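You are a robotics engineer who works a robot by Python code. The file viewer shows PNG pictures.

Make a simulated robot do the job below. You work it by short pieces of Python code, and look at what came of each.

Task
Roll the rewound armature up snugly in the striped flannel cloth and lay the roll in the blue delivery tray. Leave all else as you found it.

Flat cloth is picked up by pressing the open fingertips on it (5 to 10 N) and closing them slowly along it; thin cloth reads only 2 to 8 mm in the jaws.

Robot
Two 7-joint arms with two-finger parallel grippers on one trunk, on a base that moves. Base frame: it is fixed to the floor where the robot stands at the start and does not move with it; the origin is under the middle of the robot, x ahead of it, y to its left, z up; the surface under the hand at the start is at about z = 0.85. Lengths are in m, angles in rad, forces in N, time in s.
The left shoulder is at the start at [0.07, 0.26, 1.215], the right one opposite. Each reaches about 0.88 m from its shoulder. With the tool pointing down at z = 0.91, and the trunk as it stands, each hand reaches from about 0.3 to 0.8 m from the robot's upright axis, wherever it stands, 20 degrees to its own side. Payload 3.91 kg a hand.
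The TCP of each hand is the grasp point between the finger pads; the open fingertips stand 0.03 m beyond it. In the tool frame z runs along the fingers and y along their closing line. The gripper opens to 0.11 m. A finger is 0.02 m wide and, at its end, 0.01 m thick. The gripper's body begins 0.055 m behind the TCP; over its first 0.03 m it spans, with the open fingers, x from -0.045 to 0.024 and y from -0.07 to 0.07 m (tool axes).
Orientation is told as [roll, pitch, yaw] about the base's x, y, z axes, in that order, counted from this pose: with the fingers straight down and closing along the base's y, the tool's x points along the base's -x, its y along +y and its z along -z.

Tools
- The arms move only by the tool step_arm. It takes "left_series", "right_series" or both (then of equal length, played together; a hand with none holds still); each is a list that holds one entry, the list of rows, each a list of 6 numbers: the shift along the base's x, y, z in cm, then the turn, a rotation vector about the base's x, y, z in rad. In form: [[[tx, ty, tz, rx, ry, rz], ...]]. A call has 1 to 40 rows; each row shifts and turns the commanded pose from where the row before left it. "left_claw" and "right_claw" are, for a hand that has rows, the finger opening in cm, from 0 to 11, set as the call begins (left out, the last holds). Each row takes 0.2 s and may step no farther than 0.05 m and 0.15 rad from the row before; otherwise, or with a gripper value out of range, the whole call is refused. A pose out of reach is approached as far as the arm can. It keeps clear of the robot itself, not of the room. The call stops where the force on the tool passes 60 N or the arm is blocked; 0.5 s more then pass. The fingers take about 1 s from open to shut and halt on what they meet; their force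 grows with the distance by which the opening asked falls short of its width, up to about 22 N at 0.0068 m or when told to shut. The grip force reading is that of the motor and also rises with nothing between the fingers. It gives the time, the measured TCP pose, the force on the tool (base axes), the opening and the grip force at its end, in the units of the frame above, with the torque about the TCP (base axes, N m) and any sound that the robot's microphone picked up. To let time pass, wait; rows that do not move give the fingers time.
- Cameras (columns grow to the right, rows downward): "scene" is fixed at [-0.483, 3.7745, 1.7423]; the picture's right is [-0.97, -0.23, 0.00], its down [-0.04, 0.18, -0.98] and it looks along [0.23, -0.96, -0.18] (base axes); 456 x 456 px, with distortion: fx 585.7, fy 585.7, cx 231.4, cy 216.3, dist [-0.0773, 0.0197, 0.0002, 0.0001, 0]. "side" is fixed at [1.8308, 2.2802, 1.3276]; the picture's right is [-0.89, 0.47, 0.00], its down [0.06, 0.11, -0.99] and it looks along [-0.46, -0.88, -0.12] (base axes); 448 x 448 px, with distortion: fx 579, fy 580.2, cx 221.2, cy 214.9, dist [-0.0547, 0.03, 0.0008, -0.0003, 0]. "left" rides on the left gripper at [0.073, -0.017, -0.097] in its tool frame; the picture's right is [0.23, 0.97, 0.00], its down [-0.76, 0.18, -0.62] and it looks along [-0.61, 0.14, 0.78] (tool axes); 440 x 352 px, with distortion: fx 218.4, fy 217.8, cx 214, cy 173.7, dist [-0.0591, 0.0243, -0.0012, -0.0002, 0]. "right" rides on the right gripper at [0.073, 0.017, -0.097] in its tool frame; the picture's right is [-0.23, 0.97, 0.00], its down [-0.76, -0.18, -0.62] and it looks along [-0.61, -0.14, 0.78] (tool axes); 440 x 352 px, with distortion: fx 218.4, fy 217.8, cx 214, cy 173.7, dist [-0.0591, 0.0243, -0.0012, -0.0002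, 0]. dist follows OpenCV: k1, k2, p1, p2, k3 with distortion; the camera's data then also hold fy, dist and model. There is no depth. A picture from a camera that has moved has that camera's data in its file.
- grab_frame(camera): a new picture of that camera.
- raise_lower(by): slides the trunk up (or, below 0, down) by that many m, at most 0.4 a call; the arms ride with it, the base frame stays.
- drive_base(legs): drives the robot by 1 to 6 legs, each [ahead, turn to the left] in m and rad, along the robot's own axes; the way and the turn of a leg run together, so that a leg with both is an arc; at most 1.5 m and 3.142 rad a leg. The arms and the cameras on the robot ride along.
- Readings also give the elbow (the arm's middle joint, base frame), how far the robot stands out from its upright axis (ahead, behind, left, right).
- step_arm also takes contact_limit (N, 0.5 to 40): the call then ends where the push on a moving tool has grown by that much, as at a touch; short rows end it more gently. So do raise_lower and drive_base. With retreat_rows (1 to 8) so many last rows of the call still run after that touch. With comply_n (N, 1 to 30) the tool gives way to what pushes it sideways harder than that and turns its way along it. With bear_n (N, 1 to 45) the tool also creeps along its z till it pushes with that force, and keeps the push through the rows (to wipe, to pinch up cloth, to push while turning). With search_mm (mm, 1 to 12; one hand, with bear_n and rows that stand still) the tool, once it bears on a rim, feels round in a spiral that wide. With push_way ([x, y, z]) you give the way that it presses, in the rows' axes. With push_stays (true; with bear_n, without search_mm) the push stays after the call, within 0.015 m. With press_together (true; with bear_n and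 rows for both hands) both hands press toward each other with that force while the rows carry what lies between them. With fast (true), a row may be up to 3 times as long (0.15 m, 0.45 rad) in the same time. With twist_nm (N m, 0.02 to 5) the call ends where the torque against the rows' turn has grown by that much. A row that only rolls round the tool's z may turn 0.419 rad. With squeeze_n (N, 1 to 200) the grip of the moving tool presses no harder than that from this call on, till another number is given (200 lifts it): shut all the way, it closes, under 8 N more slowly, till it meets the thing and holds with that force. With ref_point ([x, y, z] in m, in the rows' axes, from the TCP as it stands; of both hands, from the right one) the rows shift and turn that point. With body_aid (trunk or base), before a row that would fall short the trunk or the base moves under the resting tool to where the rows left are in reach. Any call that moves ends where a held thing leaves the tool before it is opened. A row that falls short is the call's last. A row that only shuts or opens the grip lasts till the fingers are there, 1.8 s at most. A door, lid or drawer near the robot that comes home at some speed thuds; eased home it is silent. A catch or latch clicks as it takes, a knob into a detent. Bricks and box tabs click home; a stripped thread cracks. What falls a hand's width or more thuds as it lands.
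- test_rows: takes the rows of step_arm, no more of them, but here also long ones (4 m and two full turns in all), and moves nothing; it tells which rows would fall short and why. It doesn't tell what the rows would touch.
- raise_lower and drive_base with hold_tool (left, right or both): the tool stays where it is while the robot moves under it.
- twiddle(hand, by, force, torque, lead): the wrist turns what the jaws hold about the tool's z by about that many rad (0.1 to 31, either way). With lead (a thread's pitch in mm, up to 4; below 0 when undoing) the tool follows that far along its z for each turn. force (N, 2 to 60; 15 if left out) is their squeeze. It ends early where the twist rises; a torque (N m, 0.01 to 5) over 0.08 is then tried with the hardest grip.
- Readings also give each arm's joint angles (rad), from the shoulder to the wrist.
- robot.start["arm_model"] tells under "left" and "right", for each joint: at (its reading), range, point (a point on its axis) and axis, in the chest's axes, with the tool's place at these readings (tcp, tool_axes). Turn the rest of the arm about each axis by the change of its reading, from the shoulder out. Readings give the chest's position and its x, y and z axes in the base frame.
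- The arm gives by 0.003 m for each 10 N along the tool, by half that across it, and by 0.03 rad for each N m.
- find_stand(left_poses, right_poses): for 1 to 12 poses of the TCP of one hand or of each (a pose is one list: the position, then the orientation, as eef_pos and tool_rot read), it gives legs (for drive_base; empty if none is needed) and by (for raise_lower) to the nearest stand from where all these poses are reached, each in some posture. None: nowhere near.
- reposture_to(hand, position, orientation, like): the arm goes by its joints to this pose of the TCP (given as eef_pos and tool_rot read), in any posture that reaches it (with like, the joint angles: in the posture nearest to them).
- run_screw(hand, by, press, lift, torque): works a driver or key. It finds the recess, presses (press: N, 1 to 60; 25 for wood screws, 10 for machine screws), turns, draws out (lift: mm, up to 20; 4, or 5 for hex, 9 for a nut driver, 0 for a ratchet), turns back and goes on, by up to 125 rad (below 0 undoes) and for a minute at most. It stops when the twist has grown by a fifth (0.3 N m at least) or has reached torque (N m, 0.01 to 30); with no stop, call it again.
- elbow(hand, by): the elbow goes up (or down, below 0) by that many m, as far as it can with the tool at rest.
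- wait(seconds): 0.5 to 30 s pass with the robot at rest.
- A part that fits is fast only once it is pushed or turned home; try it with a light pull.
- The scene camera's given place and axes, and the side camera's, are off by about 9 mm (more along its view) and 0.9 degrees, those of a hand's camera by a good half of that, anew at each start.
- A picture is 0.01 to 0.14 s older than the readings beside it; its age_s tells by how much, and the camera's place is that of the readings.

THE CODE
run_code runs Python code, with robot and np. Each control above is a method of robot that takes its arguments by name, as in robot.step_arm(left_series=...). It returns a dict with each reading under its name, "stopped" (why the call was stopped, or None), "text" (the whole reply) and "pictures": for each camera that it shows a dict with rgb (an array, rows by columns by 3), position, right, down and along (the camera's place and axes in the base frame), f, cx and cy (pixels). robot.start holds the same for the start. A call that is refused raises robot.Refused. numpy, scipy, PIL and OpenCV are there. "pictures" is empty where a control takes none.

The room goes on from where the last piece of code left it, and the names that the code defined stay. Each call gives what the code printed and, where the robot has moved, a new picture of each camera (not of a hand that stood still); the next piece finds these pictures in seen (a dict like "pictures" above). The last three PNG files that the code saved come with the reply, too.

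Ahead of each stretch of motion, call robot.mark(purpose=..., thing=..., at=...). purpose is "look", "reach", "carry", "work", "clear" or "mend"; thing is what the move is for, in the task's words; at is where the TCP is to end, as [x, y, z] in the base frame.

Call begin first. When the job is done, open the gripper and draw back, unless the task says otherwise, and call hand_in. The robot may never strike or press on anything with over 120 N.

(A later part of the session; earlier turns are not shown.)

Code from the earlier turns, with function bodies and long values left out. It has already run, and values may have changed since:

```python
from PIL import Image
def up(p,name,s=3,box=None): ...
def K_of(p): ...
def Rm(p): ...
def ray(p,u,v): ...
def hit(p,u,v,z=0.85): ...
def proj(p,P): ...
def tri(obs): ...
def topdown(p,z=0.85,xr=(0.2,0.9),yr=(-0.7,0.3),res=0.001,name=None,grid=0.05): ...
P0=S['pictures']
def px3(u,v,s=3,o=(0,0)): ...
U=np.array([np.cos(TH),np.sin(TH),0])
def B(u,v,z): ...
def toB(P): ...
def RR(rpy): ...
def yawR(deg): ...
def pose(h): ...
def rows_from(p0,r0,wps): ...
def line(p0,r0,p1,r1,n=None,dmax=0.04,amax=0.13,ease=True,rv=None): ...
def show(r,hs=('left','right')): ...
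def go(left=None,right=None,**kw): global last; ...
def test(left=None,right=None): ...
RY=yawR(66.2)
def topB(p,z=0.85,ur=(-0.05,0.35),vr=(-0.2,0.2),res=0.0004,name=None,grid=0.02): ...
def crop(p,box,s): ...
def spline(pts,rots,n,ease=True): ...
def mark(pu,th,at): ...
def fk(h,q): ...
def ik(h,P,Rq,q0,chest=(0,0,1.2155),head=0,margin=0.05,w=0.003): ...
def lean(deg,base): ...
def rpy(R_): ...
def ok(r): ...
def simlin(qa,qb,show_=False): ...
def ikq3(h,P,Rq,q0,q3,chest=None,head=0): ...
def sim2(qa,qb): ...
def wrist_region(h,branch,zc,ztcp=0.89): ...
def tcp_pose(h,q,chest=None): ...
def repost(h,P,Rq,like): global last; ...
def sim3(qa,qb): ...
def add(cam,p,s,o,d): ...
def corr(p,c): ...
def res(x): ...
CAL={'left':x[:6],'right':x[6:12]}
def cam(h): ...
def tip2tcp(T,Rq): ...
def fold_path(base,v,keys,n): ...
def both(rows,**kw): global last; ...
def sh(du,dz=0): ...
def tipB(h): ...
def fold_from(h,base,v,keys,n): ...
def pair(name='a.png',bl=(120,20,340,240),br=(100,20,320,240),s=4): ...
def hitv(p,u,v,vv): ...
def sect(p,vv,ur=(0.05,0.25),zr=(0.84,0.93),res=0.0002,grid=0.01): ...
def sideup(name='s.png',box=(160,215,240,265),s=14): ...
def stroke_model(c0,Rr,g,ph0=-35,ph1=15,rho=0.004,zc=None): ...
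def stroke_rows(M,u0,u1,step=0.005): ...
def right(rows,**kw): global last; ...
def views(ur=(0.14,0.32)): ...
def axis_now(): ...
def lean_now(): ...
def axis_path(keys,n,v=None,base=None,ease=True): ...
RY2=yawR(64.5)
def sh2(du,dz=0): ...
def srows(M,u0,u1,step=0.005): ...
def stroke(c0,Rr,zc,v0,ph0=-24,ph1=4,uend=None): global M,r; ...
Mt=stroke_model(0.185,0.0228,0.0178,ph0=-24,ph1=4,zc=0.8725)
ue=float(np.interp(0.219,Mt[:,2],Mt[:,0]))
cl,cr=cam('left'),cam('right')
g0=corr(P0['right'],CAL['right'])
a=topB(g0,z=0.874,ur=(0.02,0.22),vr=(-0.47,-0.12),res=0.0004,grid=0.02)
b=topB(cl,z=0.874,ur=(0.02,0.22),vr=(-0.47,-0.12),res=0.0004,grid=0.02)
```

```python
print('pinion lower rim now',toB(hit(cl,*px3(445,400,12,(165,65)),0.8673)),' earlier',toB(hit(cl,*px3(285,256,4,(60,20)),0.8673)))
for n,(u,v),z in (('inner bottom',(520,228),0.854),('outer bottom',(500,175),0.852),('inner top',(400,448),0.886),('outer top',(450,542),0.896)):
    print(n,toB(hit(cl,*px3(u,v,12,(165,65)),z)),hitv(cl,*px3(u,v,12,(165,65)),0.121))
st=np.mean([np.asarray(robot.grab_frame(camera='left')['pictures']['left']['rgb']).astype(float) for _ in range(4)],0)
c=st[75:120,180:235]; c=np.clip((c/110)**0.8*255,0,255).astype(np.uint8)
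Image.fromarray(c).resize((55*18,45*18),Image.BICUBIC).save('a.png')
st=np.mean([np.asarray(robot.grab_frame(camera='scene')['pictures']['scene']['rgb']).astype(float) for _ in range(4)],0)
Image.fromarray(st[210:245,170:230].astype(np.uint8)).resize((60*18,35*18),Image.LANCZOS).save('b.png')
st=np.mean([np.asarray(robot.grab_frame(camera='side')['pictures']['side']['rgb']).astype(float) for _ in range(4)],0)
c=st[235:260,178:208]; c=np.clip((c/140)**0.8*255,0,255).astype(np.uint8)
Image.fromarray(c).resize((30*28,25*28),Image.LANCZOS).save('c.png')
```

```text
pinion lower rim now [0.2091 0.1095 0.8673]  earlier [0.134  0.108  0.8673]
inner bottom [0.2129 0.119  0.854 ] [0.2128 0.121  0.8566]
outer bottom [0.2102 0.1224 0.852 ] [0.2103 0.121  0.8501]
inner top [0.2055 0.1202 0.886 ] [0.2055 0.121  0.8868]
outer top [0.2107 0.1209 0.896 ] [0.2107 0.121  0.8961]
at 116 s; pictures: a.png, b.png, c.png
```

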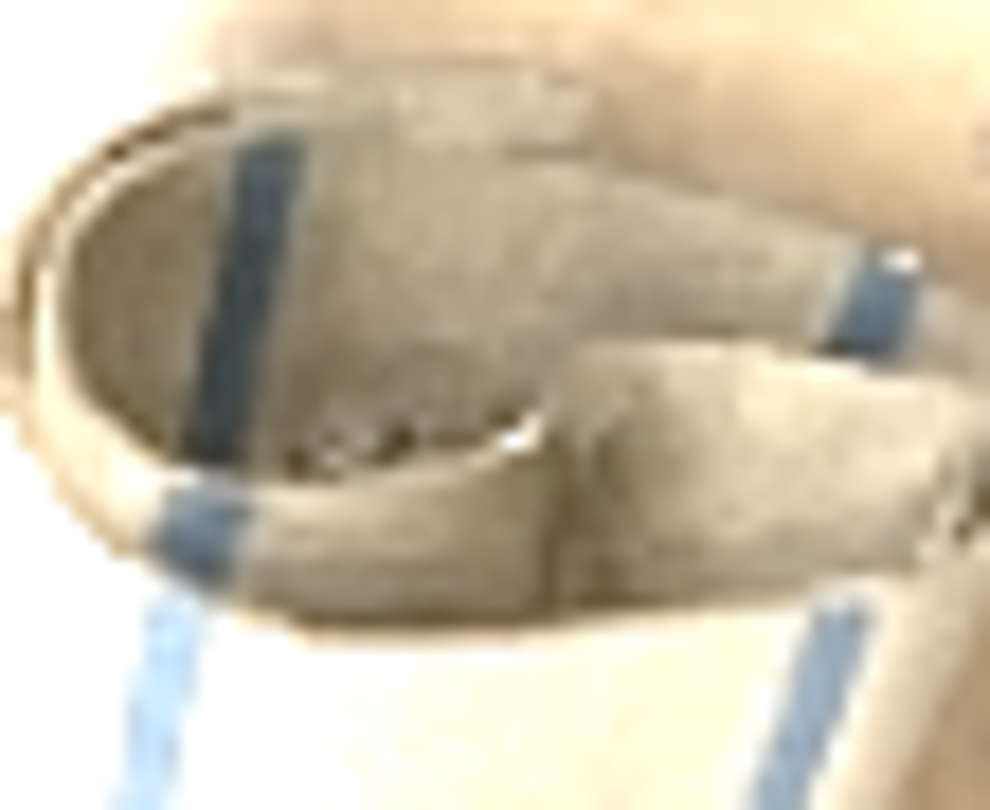

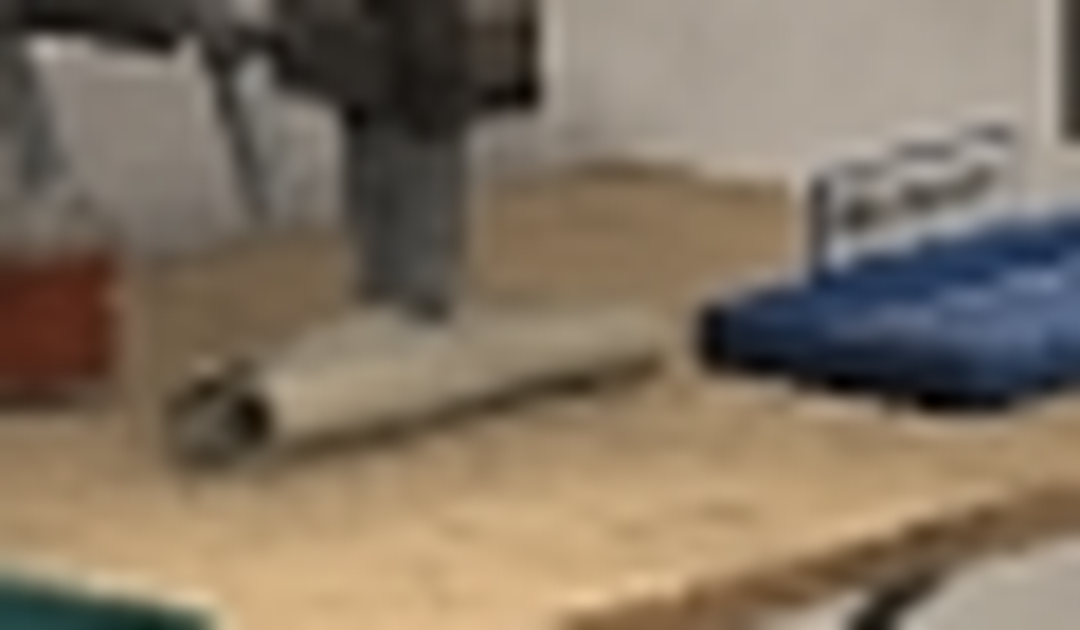

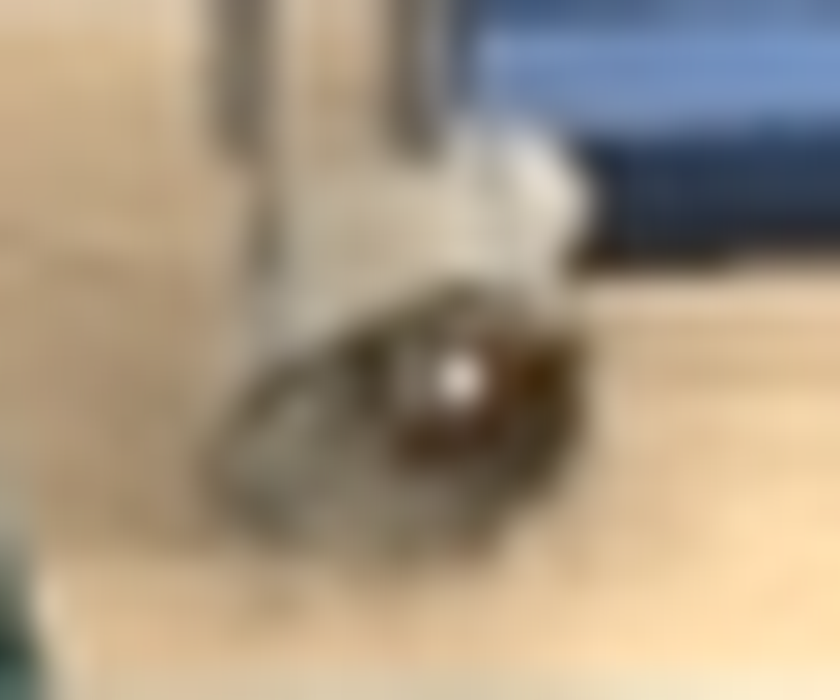

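```python
p,q=pose('right'); b=toB(p); VG=0.027; UG=0.2155
w1=line(p,q,B(b[0]-0.002,b[1]+0.003,0.938),RY2,n=3)
w2=spline([w1[-1][0],B(UG,VG,0.936),B(UG,VG,0.92),B(UG,VG,0.8855)],[RY2]*4,9)
VT=-0.269
carry=spline([B(UG,VG,0.8855),B(UG-0.004,VG-0.002,0.925),B(0.17,-0.03,0.957),B(0.142,-0.16,0.96),B(0.14,VT+0.004,0.945),B(0.14,VT,0.918)],[RY2,RY2,RY2,RY,RY,RY],18)
lay=spline([B(0.14,VT,0.918),B(0.135,VT,0.906),B(0.12,VT,0.897),B(0.106,VT,0.892)],[RY]*4,6,ease=False)
t=test(right=w1+w2+carry+lay+[(B(0.106,VT,0.887),RY)])
if ok(t):
    mark('reach','roll',B(UG,VG,0.8855))
    r=go(right=w1)
    r=go(right=w2,right_claw=8.0); show(r,['right']); print(tipB('right'))
    cl,cr=cam('left'),cam('right')
    views(ur=(0.14,0.30)); pair(bl=(100,20,300,220),br=(100,0,300,200),s=4)
```

```text
every row is in reach
stopped: None t 119.3
right pos [ 0.7116 -0.1339  0.8839] B [0.2178 0.0281 0.8839] rot [ 0.2  0.6 64.3] F [-0.8, 0.3, -0.1] T [-0.04, -0.01, -0.03] gap 0.0802 gf 0.0
   q [1.656, -0.066, -1.965, 1.421, -1.196, 0.147, 1.723] elb [0.596, -0.3204, 1.2338]
[0.2177 0.0278 0.8539]
cams [0.2031 0.2764 1.0527] [ 0.1994 -0.0406  0.9842]
at 119 s; pictures: scene, right, side, b.png, a.png
```

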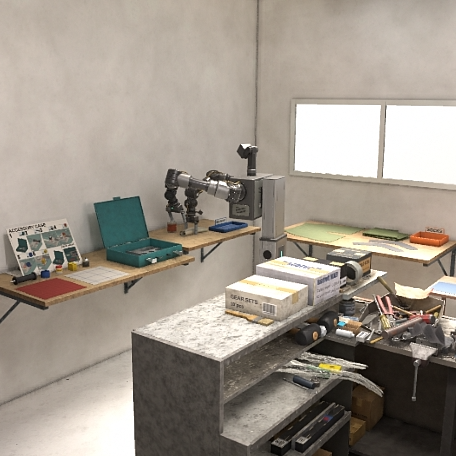

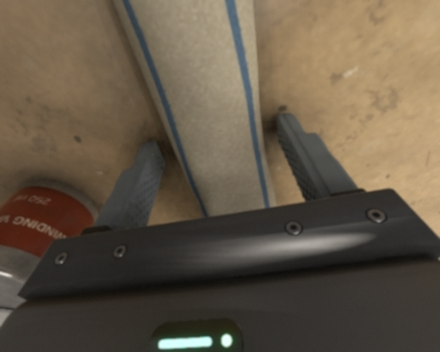

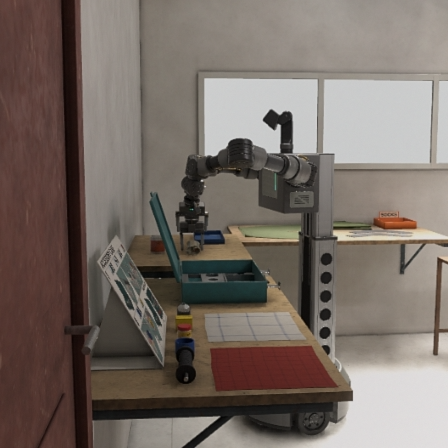

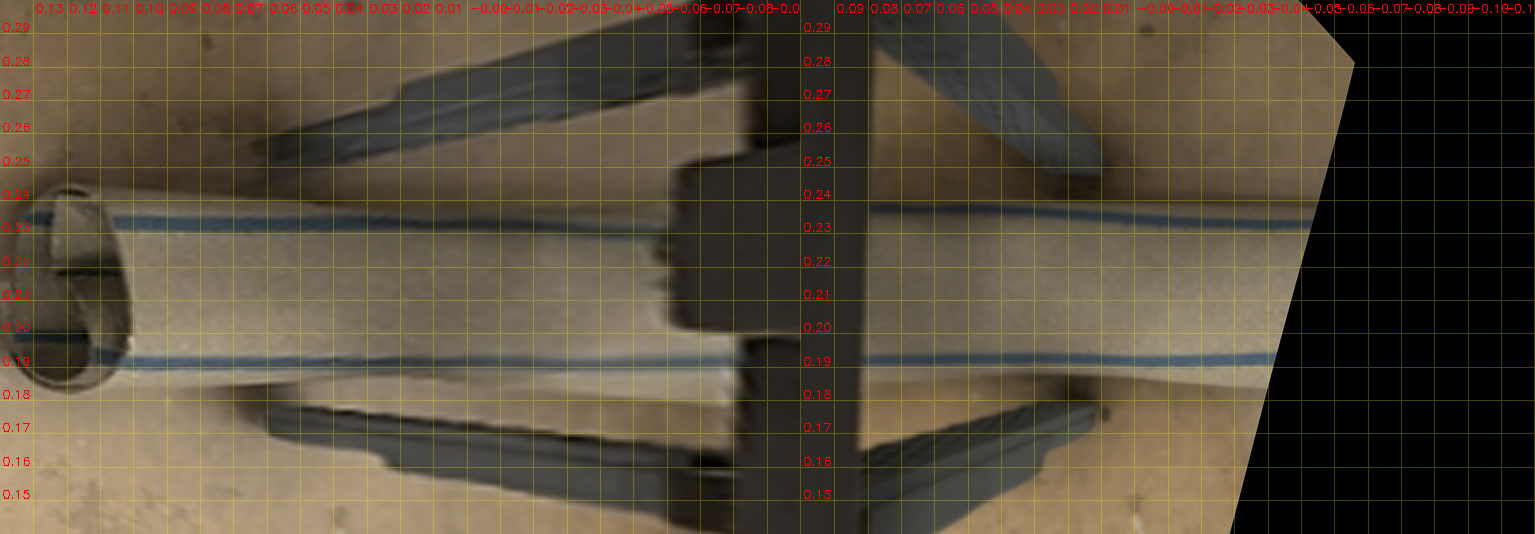

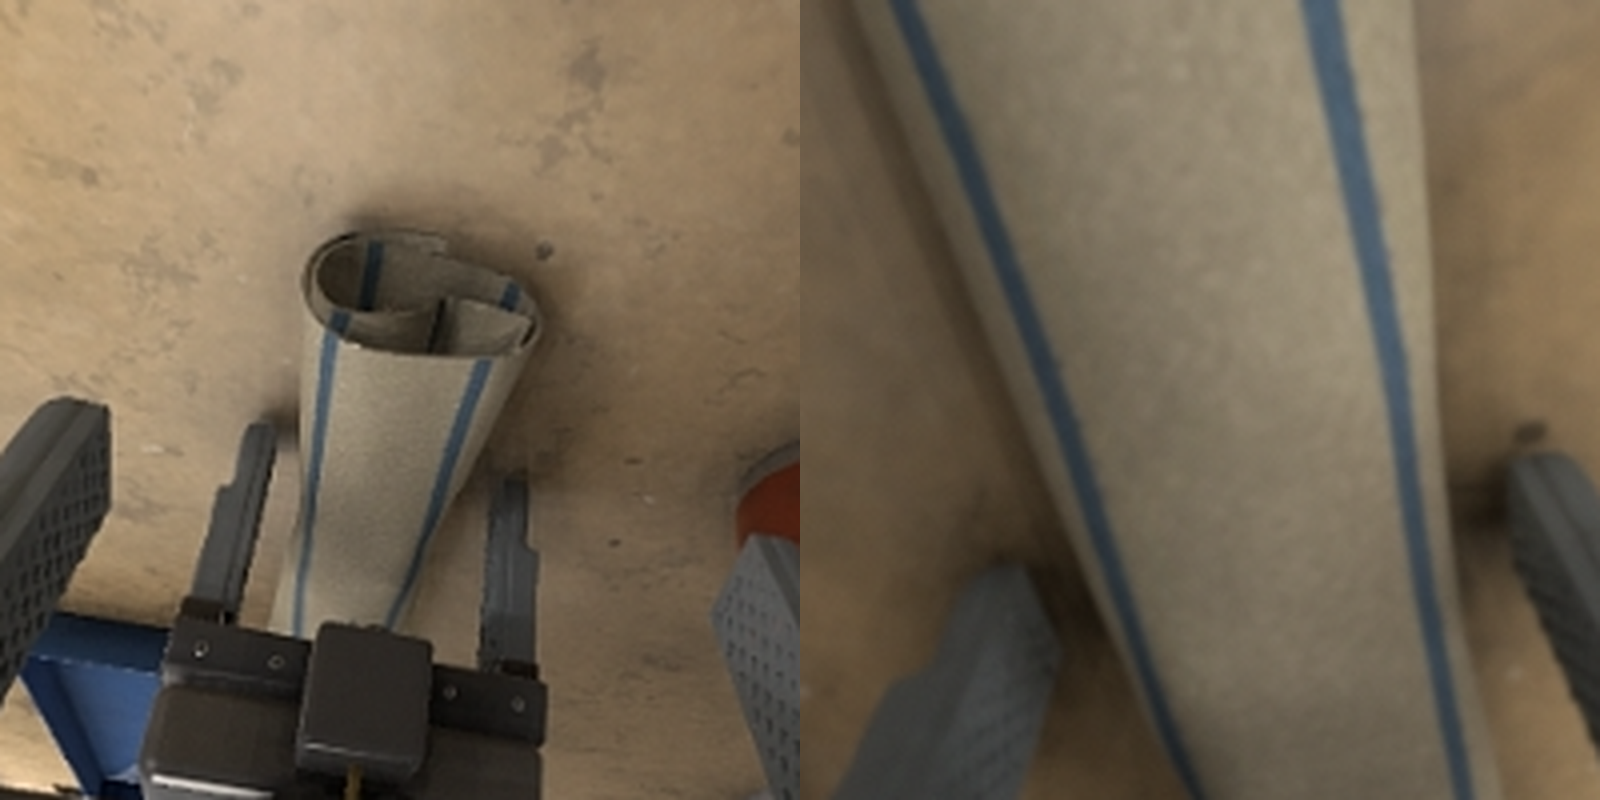

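```python
r=right([sh(-0.003,0.0005),sh(-0.001),sh(0),sh(0),sh(0),sh(0)],right_claw=0); show(r,['right'])
if 0.042<r['right_finger_gap']<0.052:
    mark('carry','roll',B(0.106,VT,0.887))
    r=right([sh(0,0.004),sh(0,0.008),sh(0,0.004)]); show(r,['right'])
    T=np.array(r['right_torque']); F=np.array(r['right_ft_force']); dv=(T@U)/min(F[2],-1)
    print('CoM offset along v',dv)
    if r['stopped'] is None and F[2]<-3.5 and abs(T@U)<0.09:
        p,q=pose('right')
        carry=spline([p,B(UG-0.008,VG-0.004,0.93),B(0.17,-0.03,0.957),B(0.142,-0.16,0.96),B(0.14,VT+0.004,0.947),B(0.14,VT,0.925)],[q,RY2,RY2,RY,RY,RY],16)
        r=go(right=carry); show(r,['right'])
cl,cr=cam('left'),cam('right')
pair(bl=(100,90,260,230),br=(130,0,290,140),s=5); sideup(box=(170,210,250,260))
```

```text
stopped: None t 120.6
right pos [ 0.7073 -0.1317  0.8858] B [0.213  0.0284 0.8858] rot [ 0.1  0.5 64.3] F [0.5, 0.0, 0.7] T [0.0, -0.02, 0.01] gap 0.0438 gf 22.2
   q [1.658, -0.065, -1.958, 1.438, -1.199, 0.138, 1.738] elb [0.5971, -0.322, 1.2337]
stopped: None t 121.7
right pos [ 0.7051 -0.1327  0.9006] B [0.2114 0.0266 0.9006] rot [ 0.1  0.5 64.3] F [0.7, 0.2, -5.9] T [-0.02, 0.03, 0.02] gap 0.0438 gf 22.1
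   q [1.693, -0.058, -1.955, 1.466, -1.201, 0.164, 1.758] elb [0.5977, -0.3224, 1.2431]
CoM offset along v 0.0051534834317912195
stopped: None t 125.6
right pos [ 0.5222 -0.3734  0.9259] B [ 0.1411 -0.2675  0.9259] rot [ 0.2  0.1 66.2] F [1.1, 0.0, -5.5] T [0.05, 0.01, 0.02] gap 0.0438 gf 22.7
   q [1.827, 0.726, -2.049, 2.361, -1.22, -0.075, 1.772] elb [0.4558, -0.5795, 1.2772]
at 126 s; pictures: scene, right, side, a.png, s.png
```

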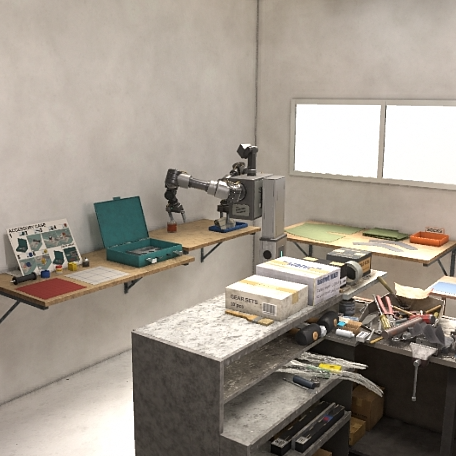

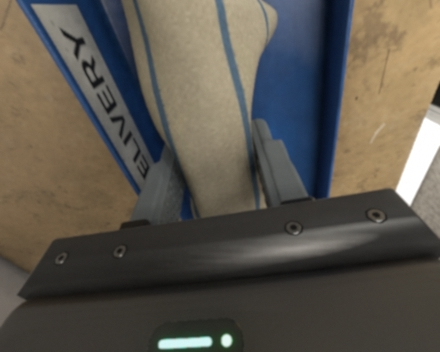

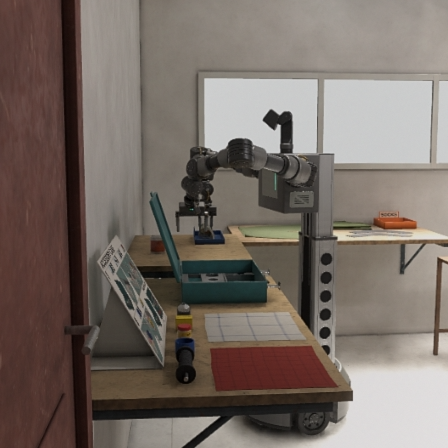

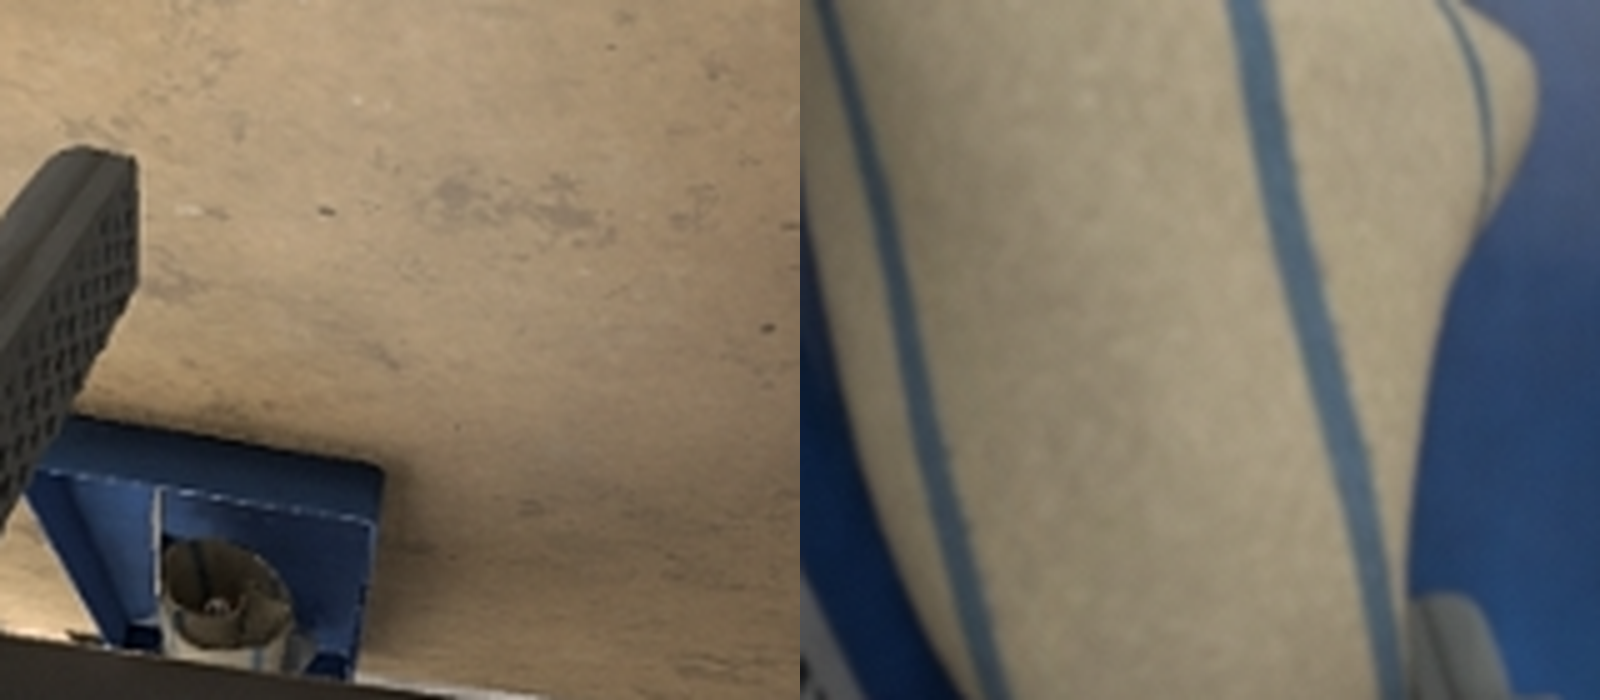

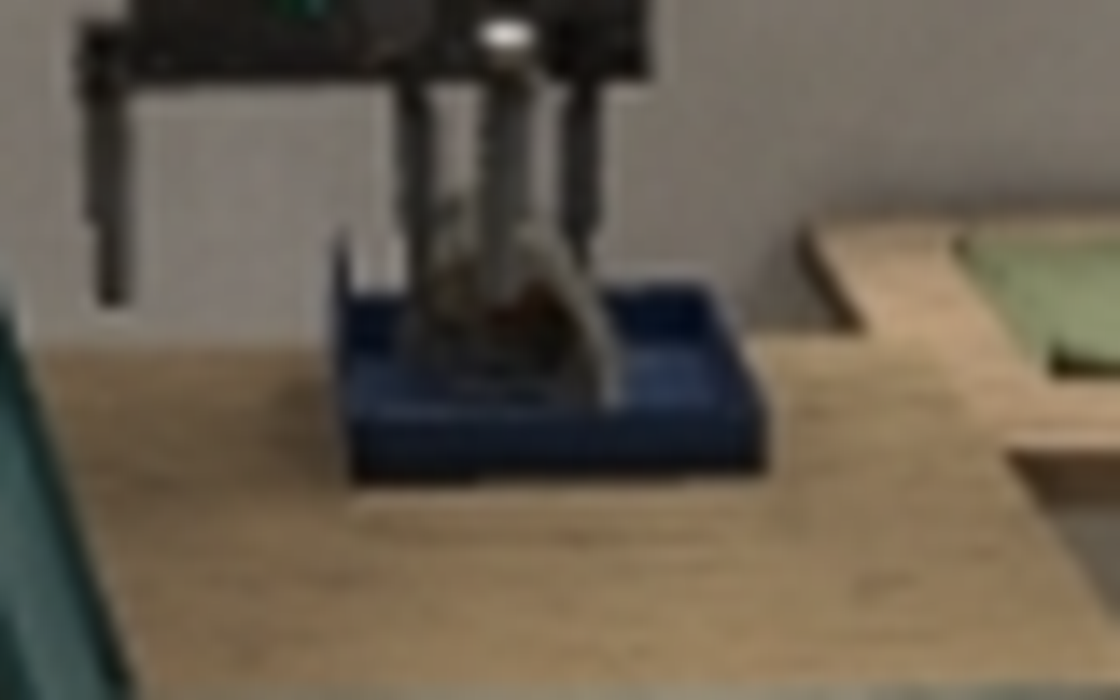

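```python
p,q=pose('right'); b=toB(p)
lay=spline([p,B(0.139,b[1],0.913),B(0.128,b[1],0.904),B(0.114,b[1],0.898),B(0.104,b[1],0.8935)],[q]*5,9,ease=False)
r=go(right=lay,contact_limit=6); show(r,['right'])
cl,cr=cam('left'),cam('right')
pair(bl=(100,90,260,230),br=(130,0,290,140),s=5); sideup(box=(170,210,250,260))
```

```text
stopped: None t 128.4
right pos [ 0.4878 -0.3587  0.8929] B [ 0.1037 -0.2679  0.8929] rot [ 0.2  0.1 66.2] F [-0.5, 0.0, -5.2] T [0.0, 0.02, 0.0] gap 0.0438 gf 21.8
   q [1.731, 0.695, -2.08, 2.45, -1.21, -0.225, 1.878] elb [0.4689, -0.5728, 1.2467]
at 129 s; pictures: scene, right, side, a.png, s.png
```

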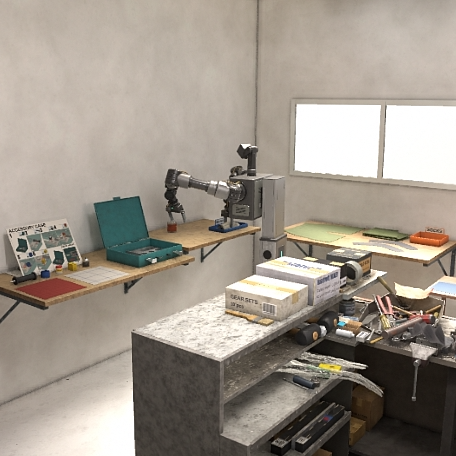

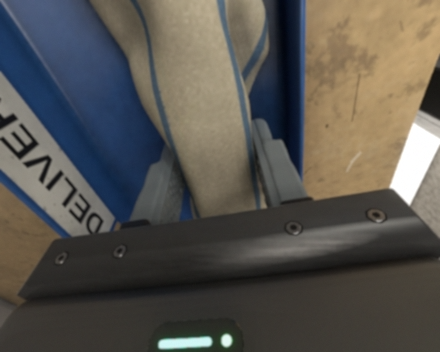

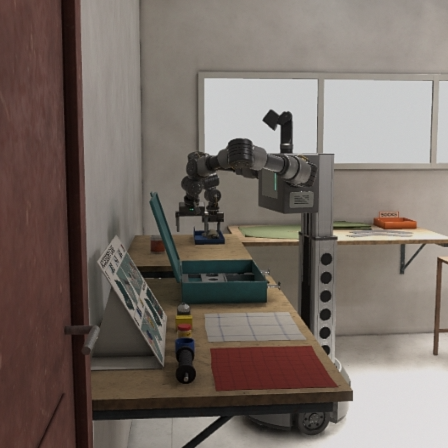

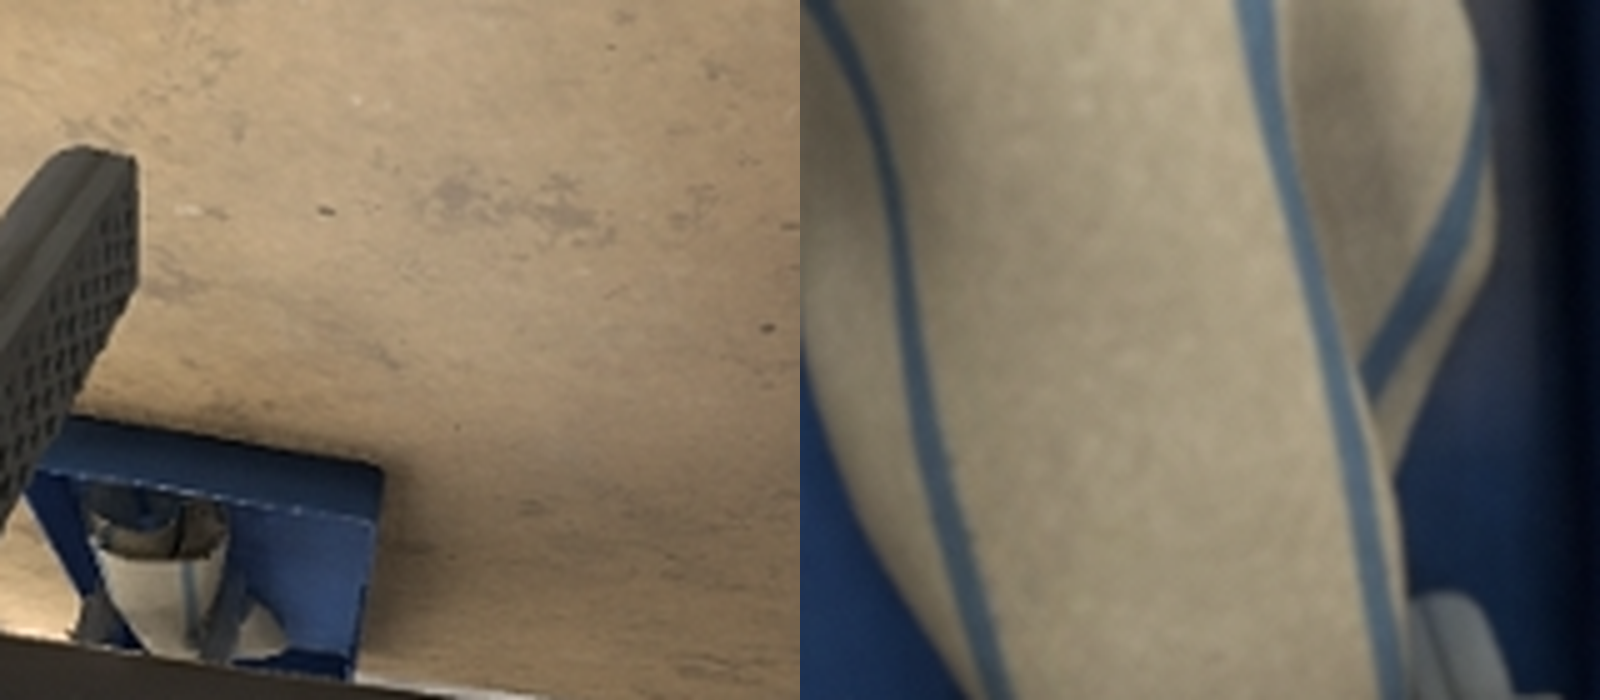

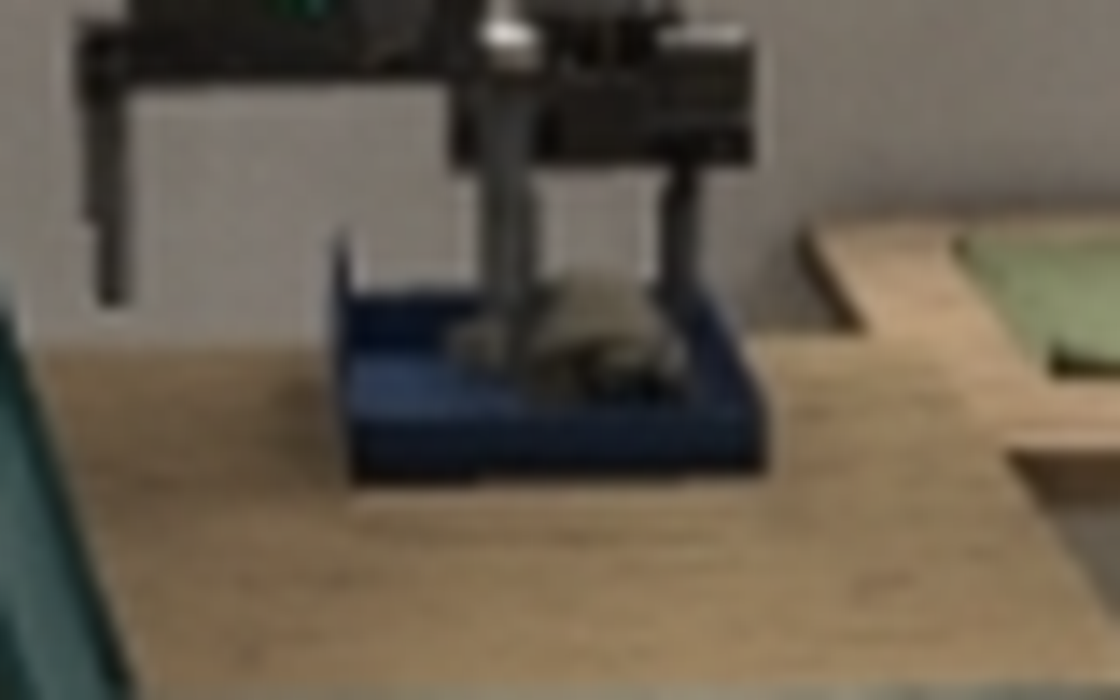

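```python
topB(cr,z=0.868,ur=(0.03,0.21),vr=(-0.40,-0.16),res=0.00025,grid=0.01,name='b.png')
up(cl,'a.png',14,(100,170,180,230))
up(robot.grab_frame(camera='scene')['pictures']['scene'],'s.png',20,(200,212,255,240))
print(toB(cr['position']))
```

```text
[ 0.0889 -0.3384  0.9927]
at 129 s; pictures: b.png, a.png, s.png
```

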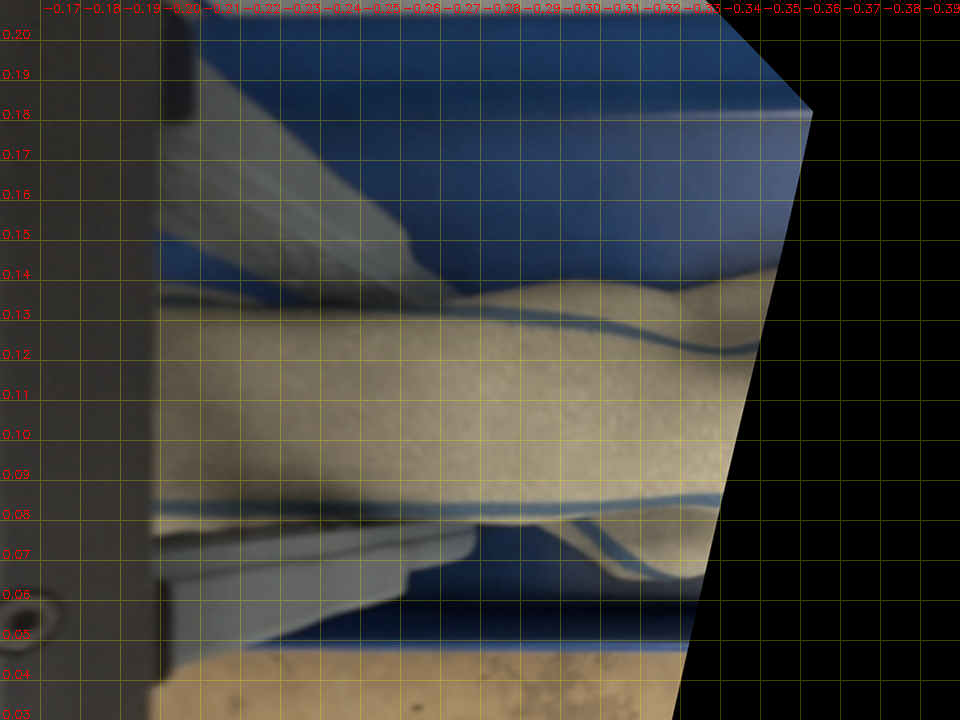

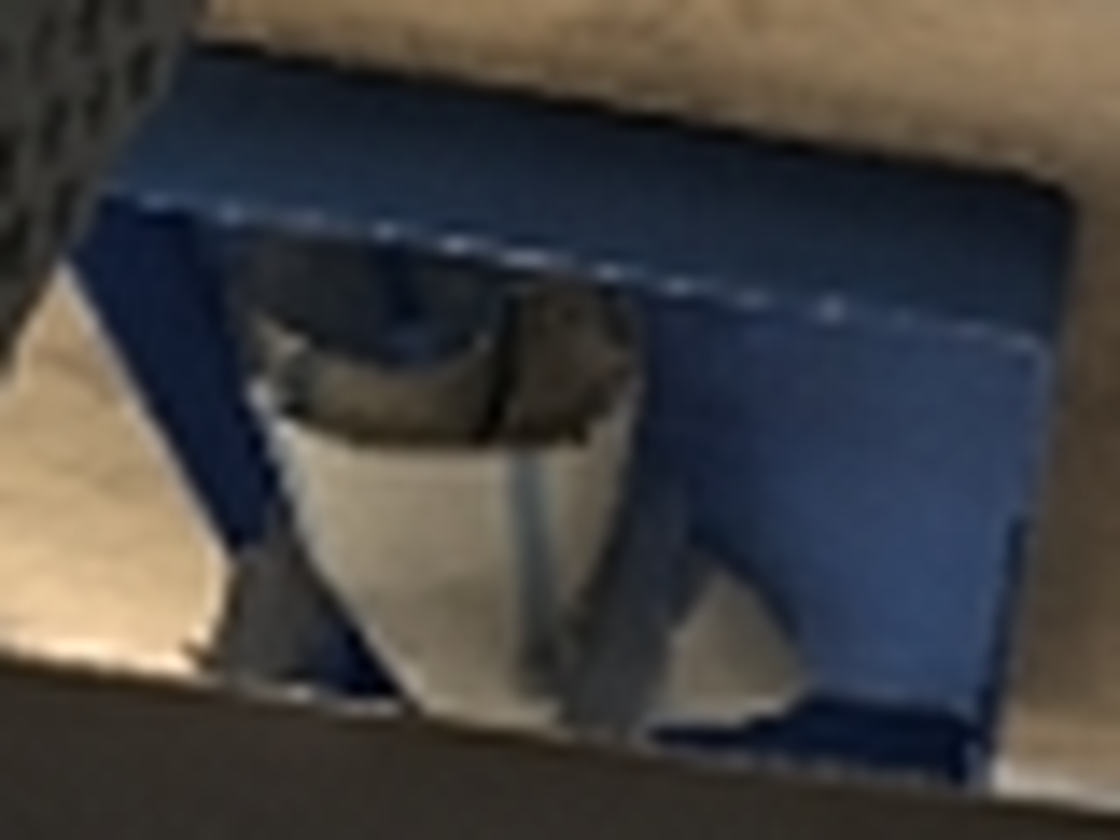

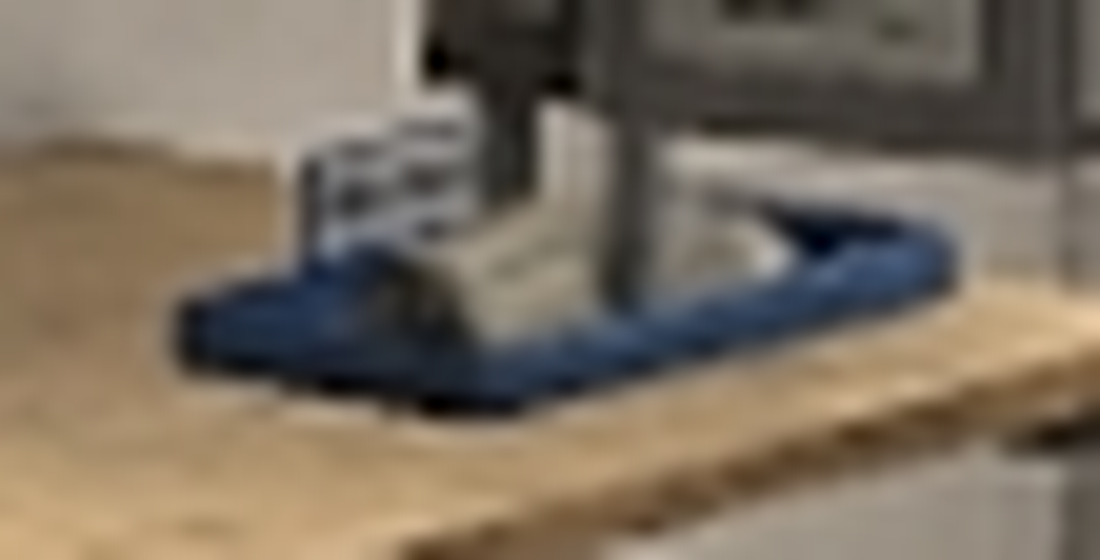

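```python
p,q=pose('right'); b=toB(p)
r=go(right=line(p,q,B(b[0]+0.001,b[1],0.884),q,n=4,ease=False),contact_limit=4); show(r,['right'])
p,q=pose('right'); b=toB(p)
w=[(p,q)]*3+spline([p,B(b[0],b[1],0.93),B(b[0]+0.008,b[1]-0.02,0.975),B(b[0]+0.014,-0.33,1.01)],[q]*4,9)
if ok(test(right=w)):
    mark('clear','roll',w[-1][0])
    r=go(right=w,right_claw=6.6); show(r,['right'])
cl,cr=cam('left'),cam('right')
topB(cr,z=0.868,ur=(0.03,0.21),vr=(-0.46,-0.13),res=0.00028,grid=0.01,name='b.png')
up(cl,'a.png',14,(100,170,180,230)); up(cr,'c.png',4,(90,10,350,240))
```

```text
stopped: stopped in row 4 (right hand): the force on the tool changed by as much as was asked; the commanded pose now lies on the row's line, as far along as the tool got t 129.8
right pos [ 0.4883 -0.3593  0.8898] B [ 0.1044 -0.2683  0.8898] rot [ 0.3  0.1 66.2] F [-0.4, -0.5, -4.1] T [0.0, 0.0, -0.03] gap 0.0438 gf 22.3
   q [1.721, 0.693, -2.08, 2.443, -1.21, -0.232, 1.873] elb [0.4684, -0.576, 1.2417]
every row is in reach
stopped: None t 132.9
right pos [ 0.4764 -0.4209  1.0099] B [ 0.1184 -0.3294  1.0099] rot [-0.2  0.1 66.2] F [0.2, 0.2, -0.8] T [0.04, 0.03, -0.01] gap 0.066 gf 0.1
   q [2.431, 0.763, -2.559, 2.508, -0.93, 0.117, 1.676] elb [0.3684, -0.576, 1.4118]
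at 133 s; pictures: scene, right, side, b.png, a.png, c.png
```

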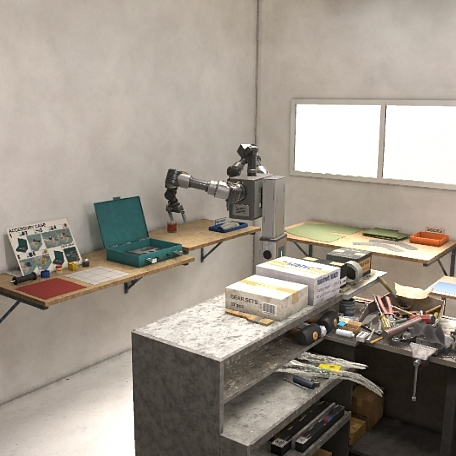

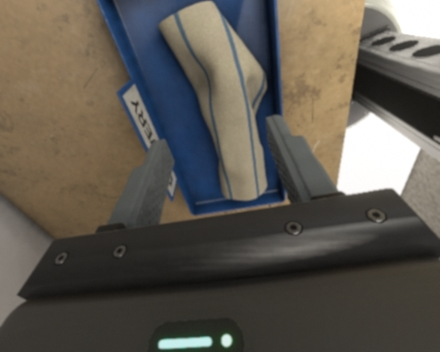

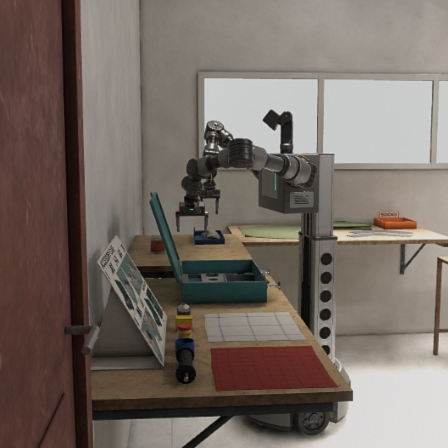

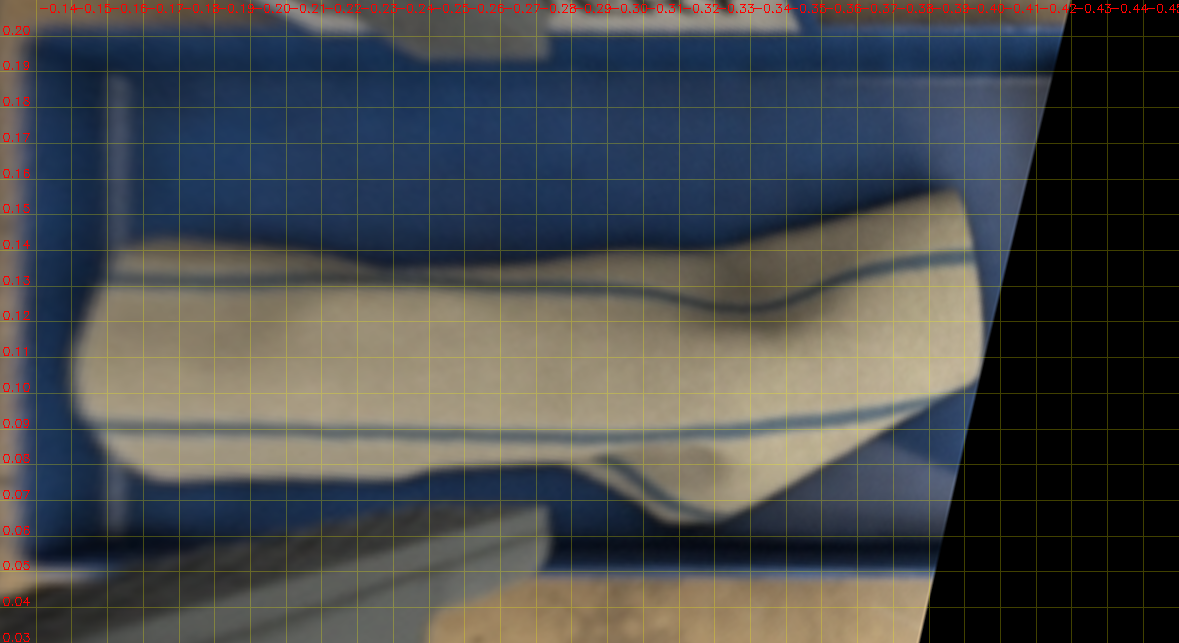

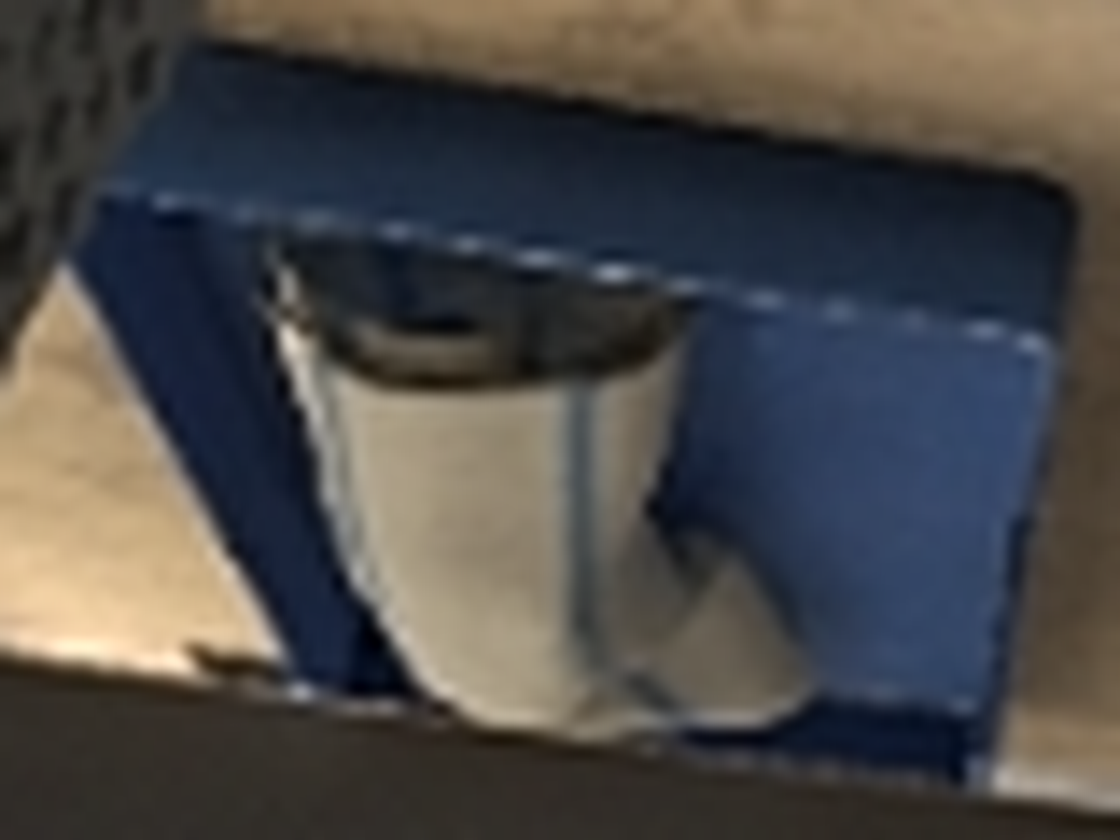

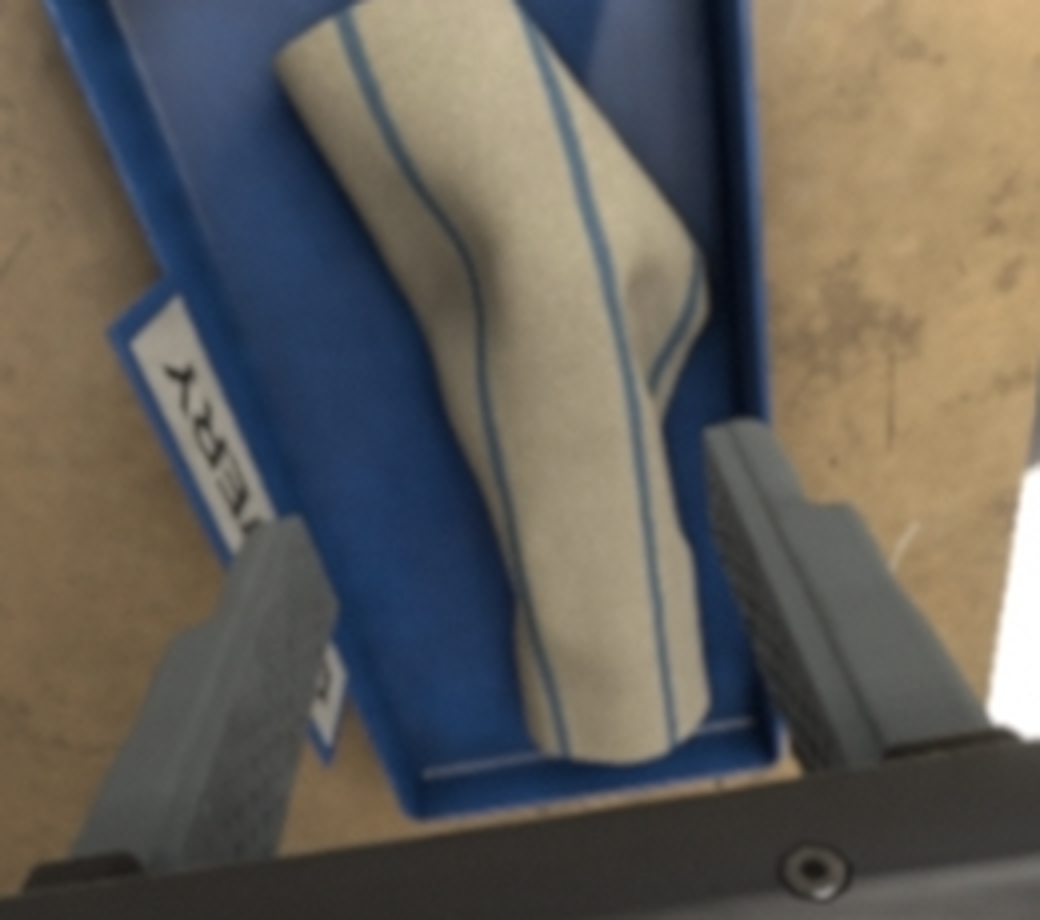

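```python
p,q=pose('right')
w=spline([p,B(0.1115,-0.337,0.96),B(0.111,-0.338,0.912)],[q,RY,RY],6)
w2=line(*w[-1],B(0.111,-0.338,0.8885),RY,n=4,ease=False)
if ok(test(right=w+w2)):
    mark('work','flannel roll',B(0.109,-0.338,0.8885))
    r=go(right=w,right_claw=8.8); show(r,['right'])
    p,q=pose('right')
    r=go(right=line(p,q,B(0.111,-0.338,0.8885),RY,n=5,ease=False),contact_limit=3); show(r,['right'])
cl,cr=cam('left'),cam('right')
topB(cr,z=0.862,ur=(0.03,0.21),vr=(-0.46,-0.22),res=0.00025,grid=0.01,name='b.png')
```

```text
every row is in reach
stopped: None t 134.7
right pos [ 0.4645 -0.4263  0.9123] B [ 0.1097 -0.3392  0.9123] rot [-0.2  0.1 66.2] F [0.1, 0.5, 0.2] T [-0.01, -0.01, 0.0] gap 0.0883 gf 0.1
   q [1.991, 0.874, -2.384, 2.464, -1.056, -0.188, 1.623] elb [0.3989, -0.6137, 1.296]
stopped: None t 136.2
right pos [ 0.4666 -0.4258  0.8867] B [ 0.1114 -0.3379  0.8867] rot [ 0.2 -0.3 66.2] F [0.2, 0.1, -0.6] T [0.0, 0.03, -0.04] gap 0.0883 gf 0.0
   q [1.808, 0.927, -2.22, 2.423, -1.147, -0.234, 1.588] elb [0.3954, -0.6272, 1.2505]
at 136 s; pictures: scene, right, side, b.png
```

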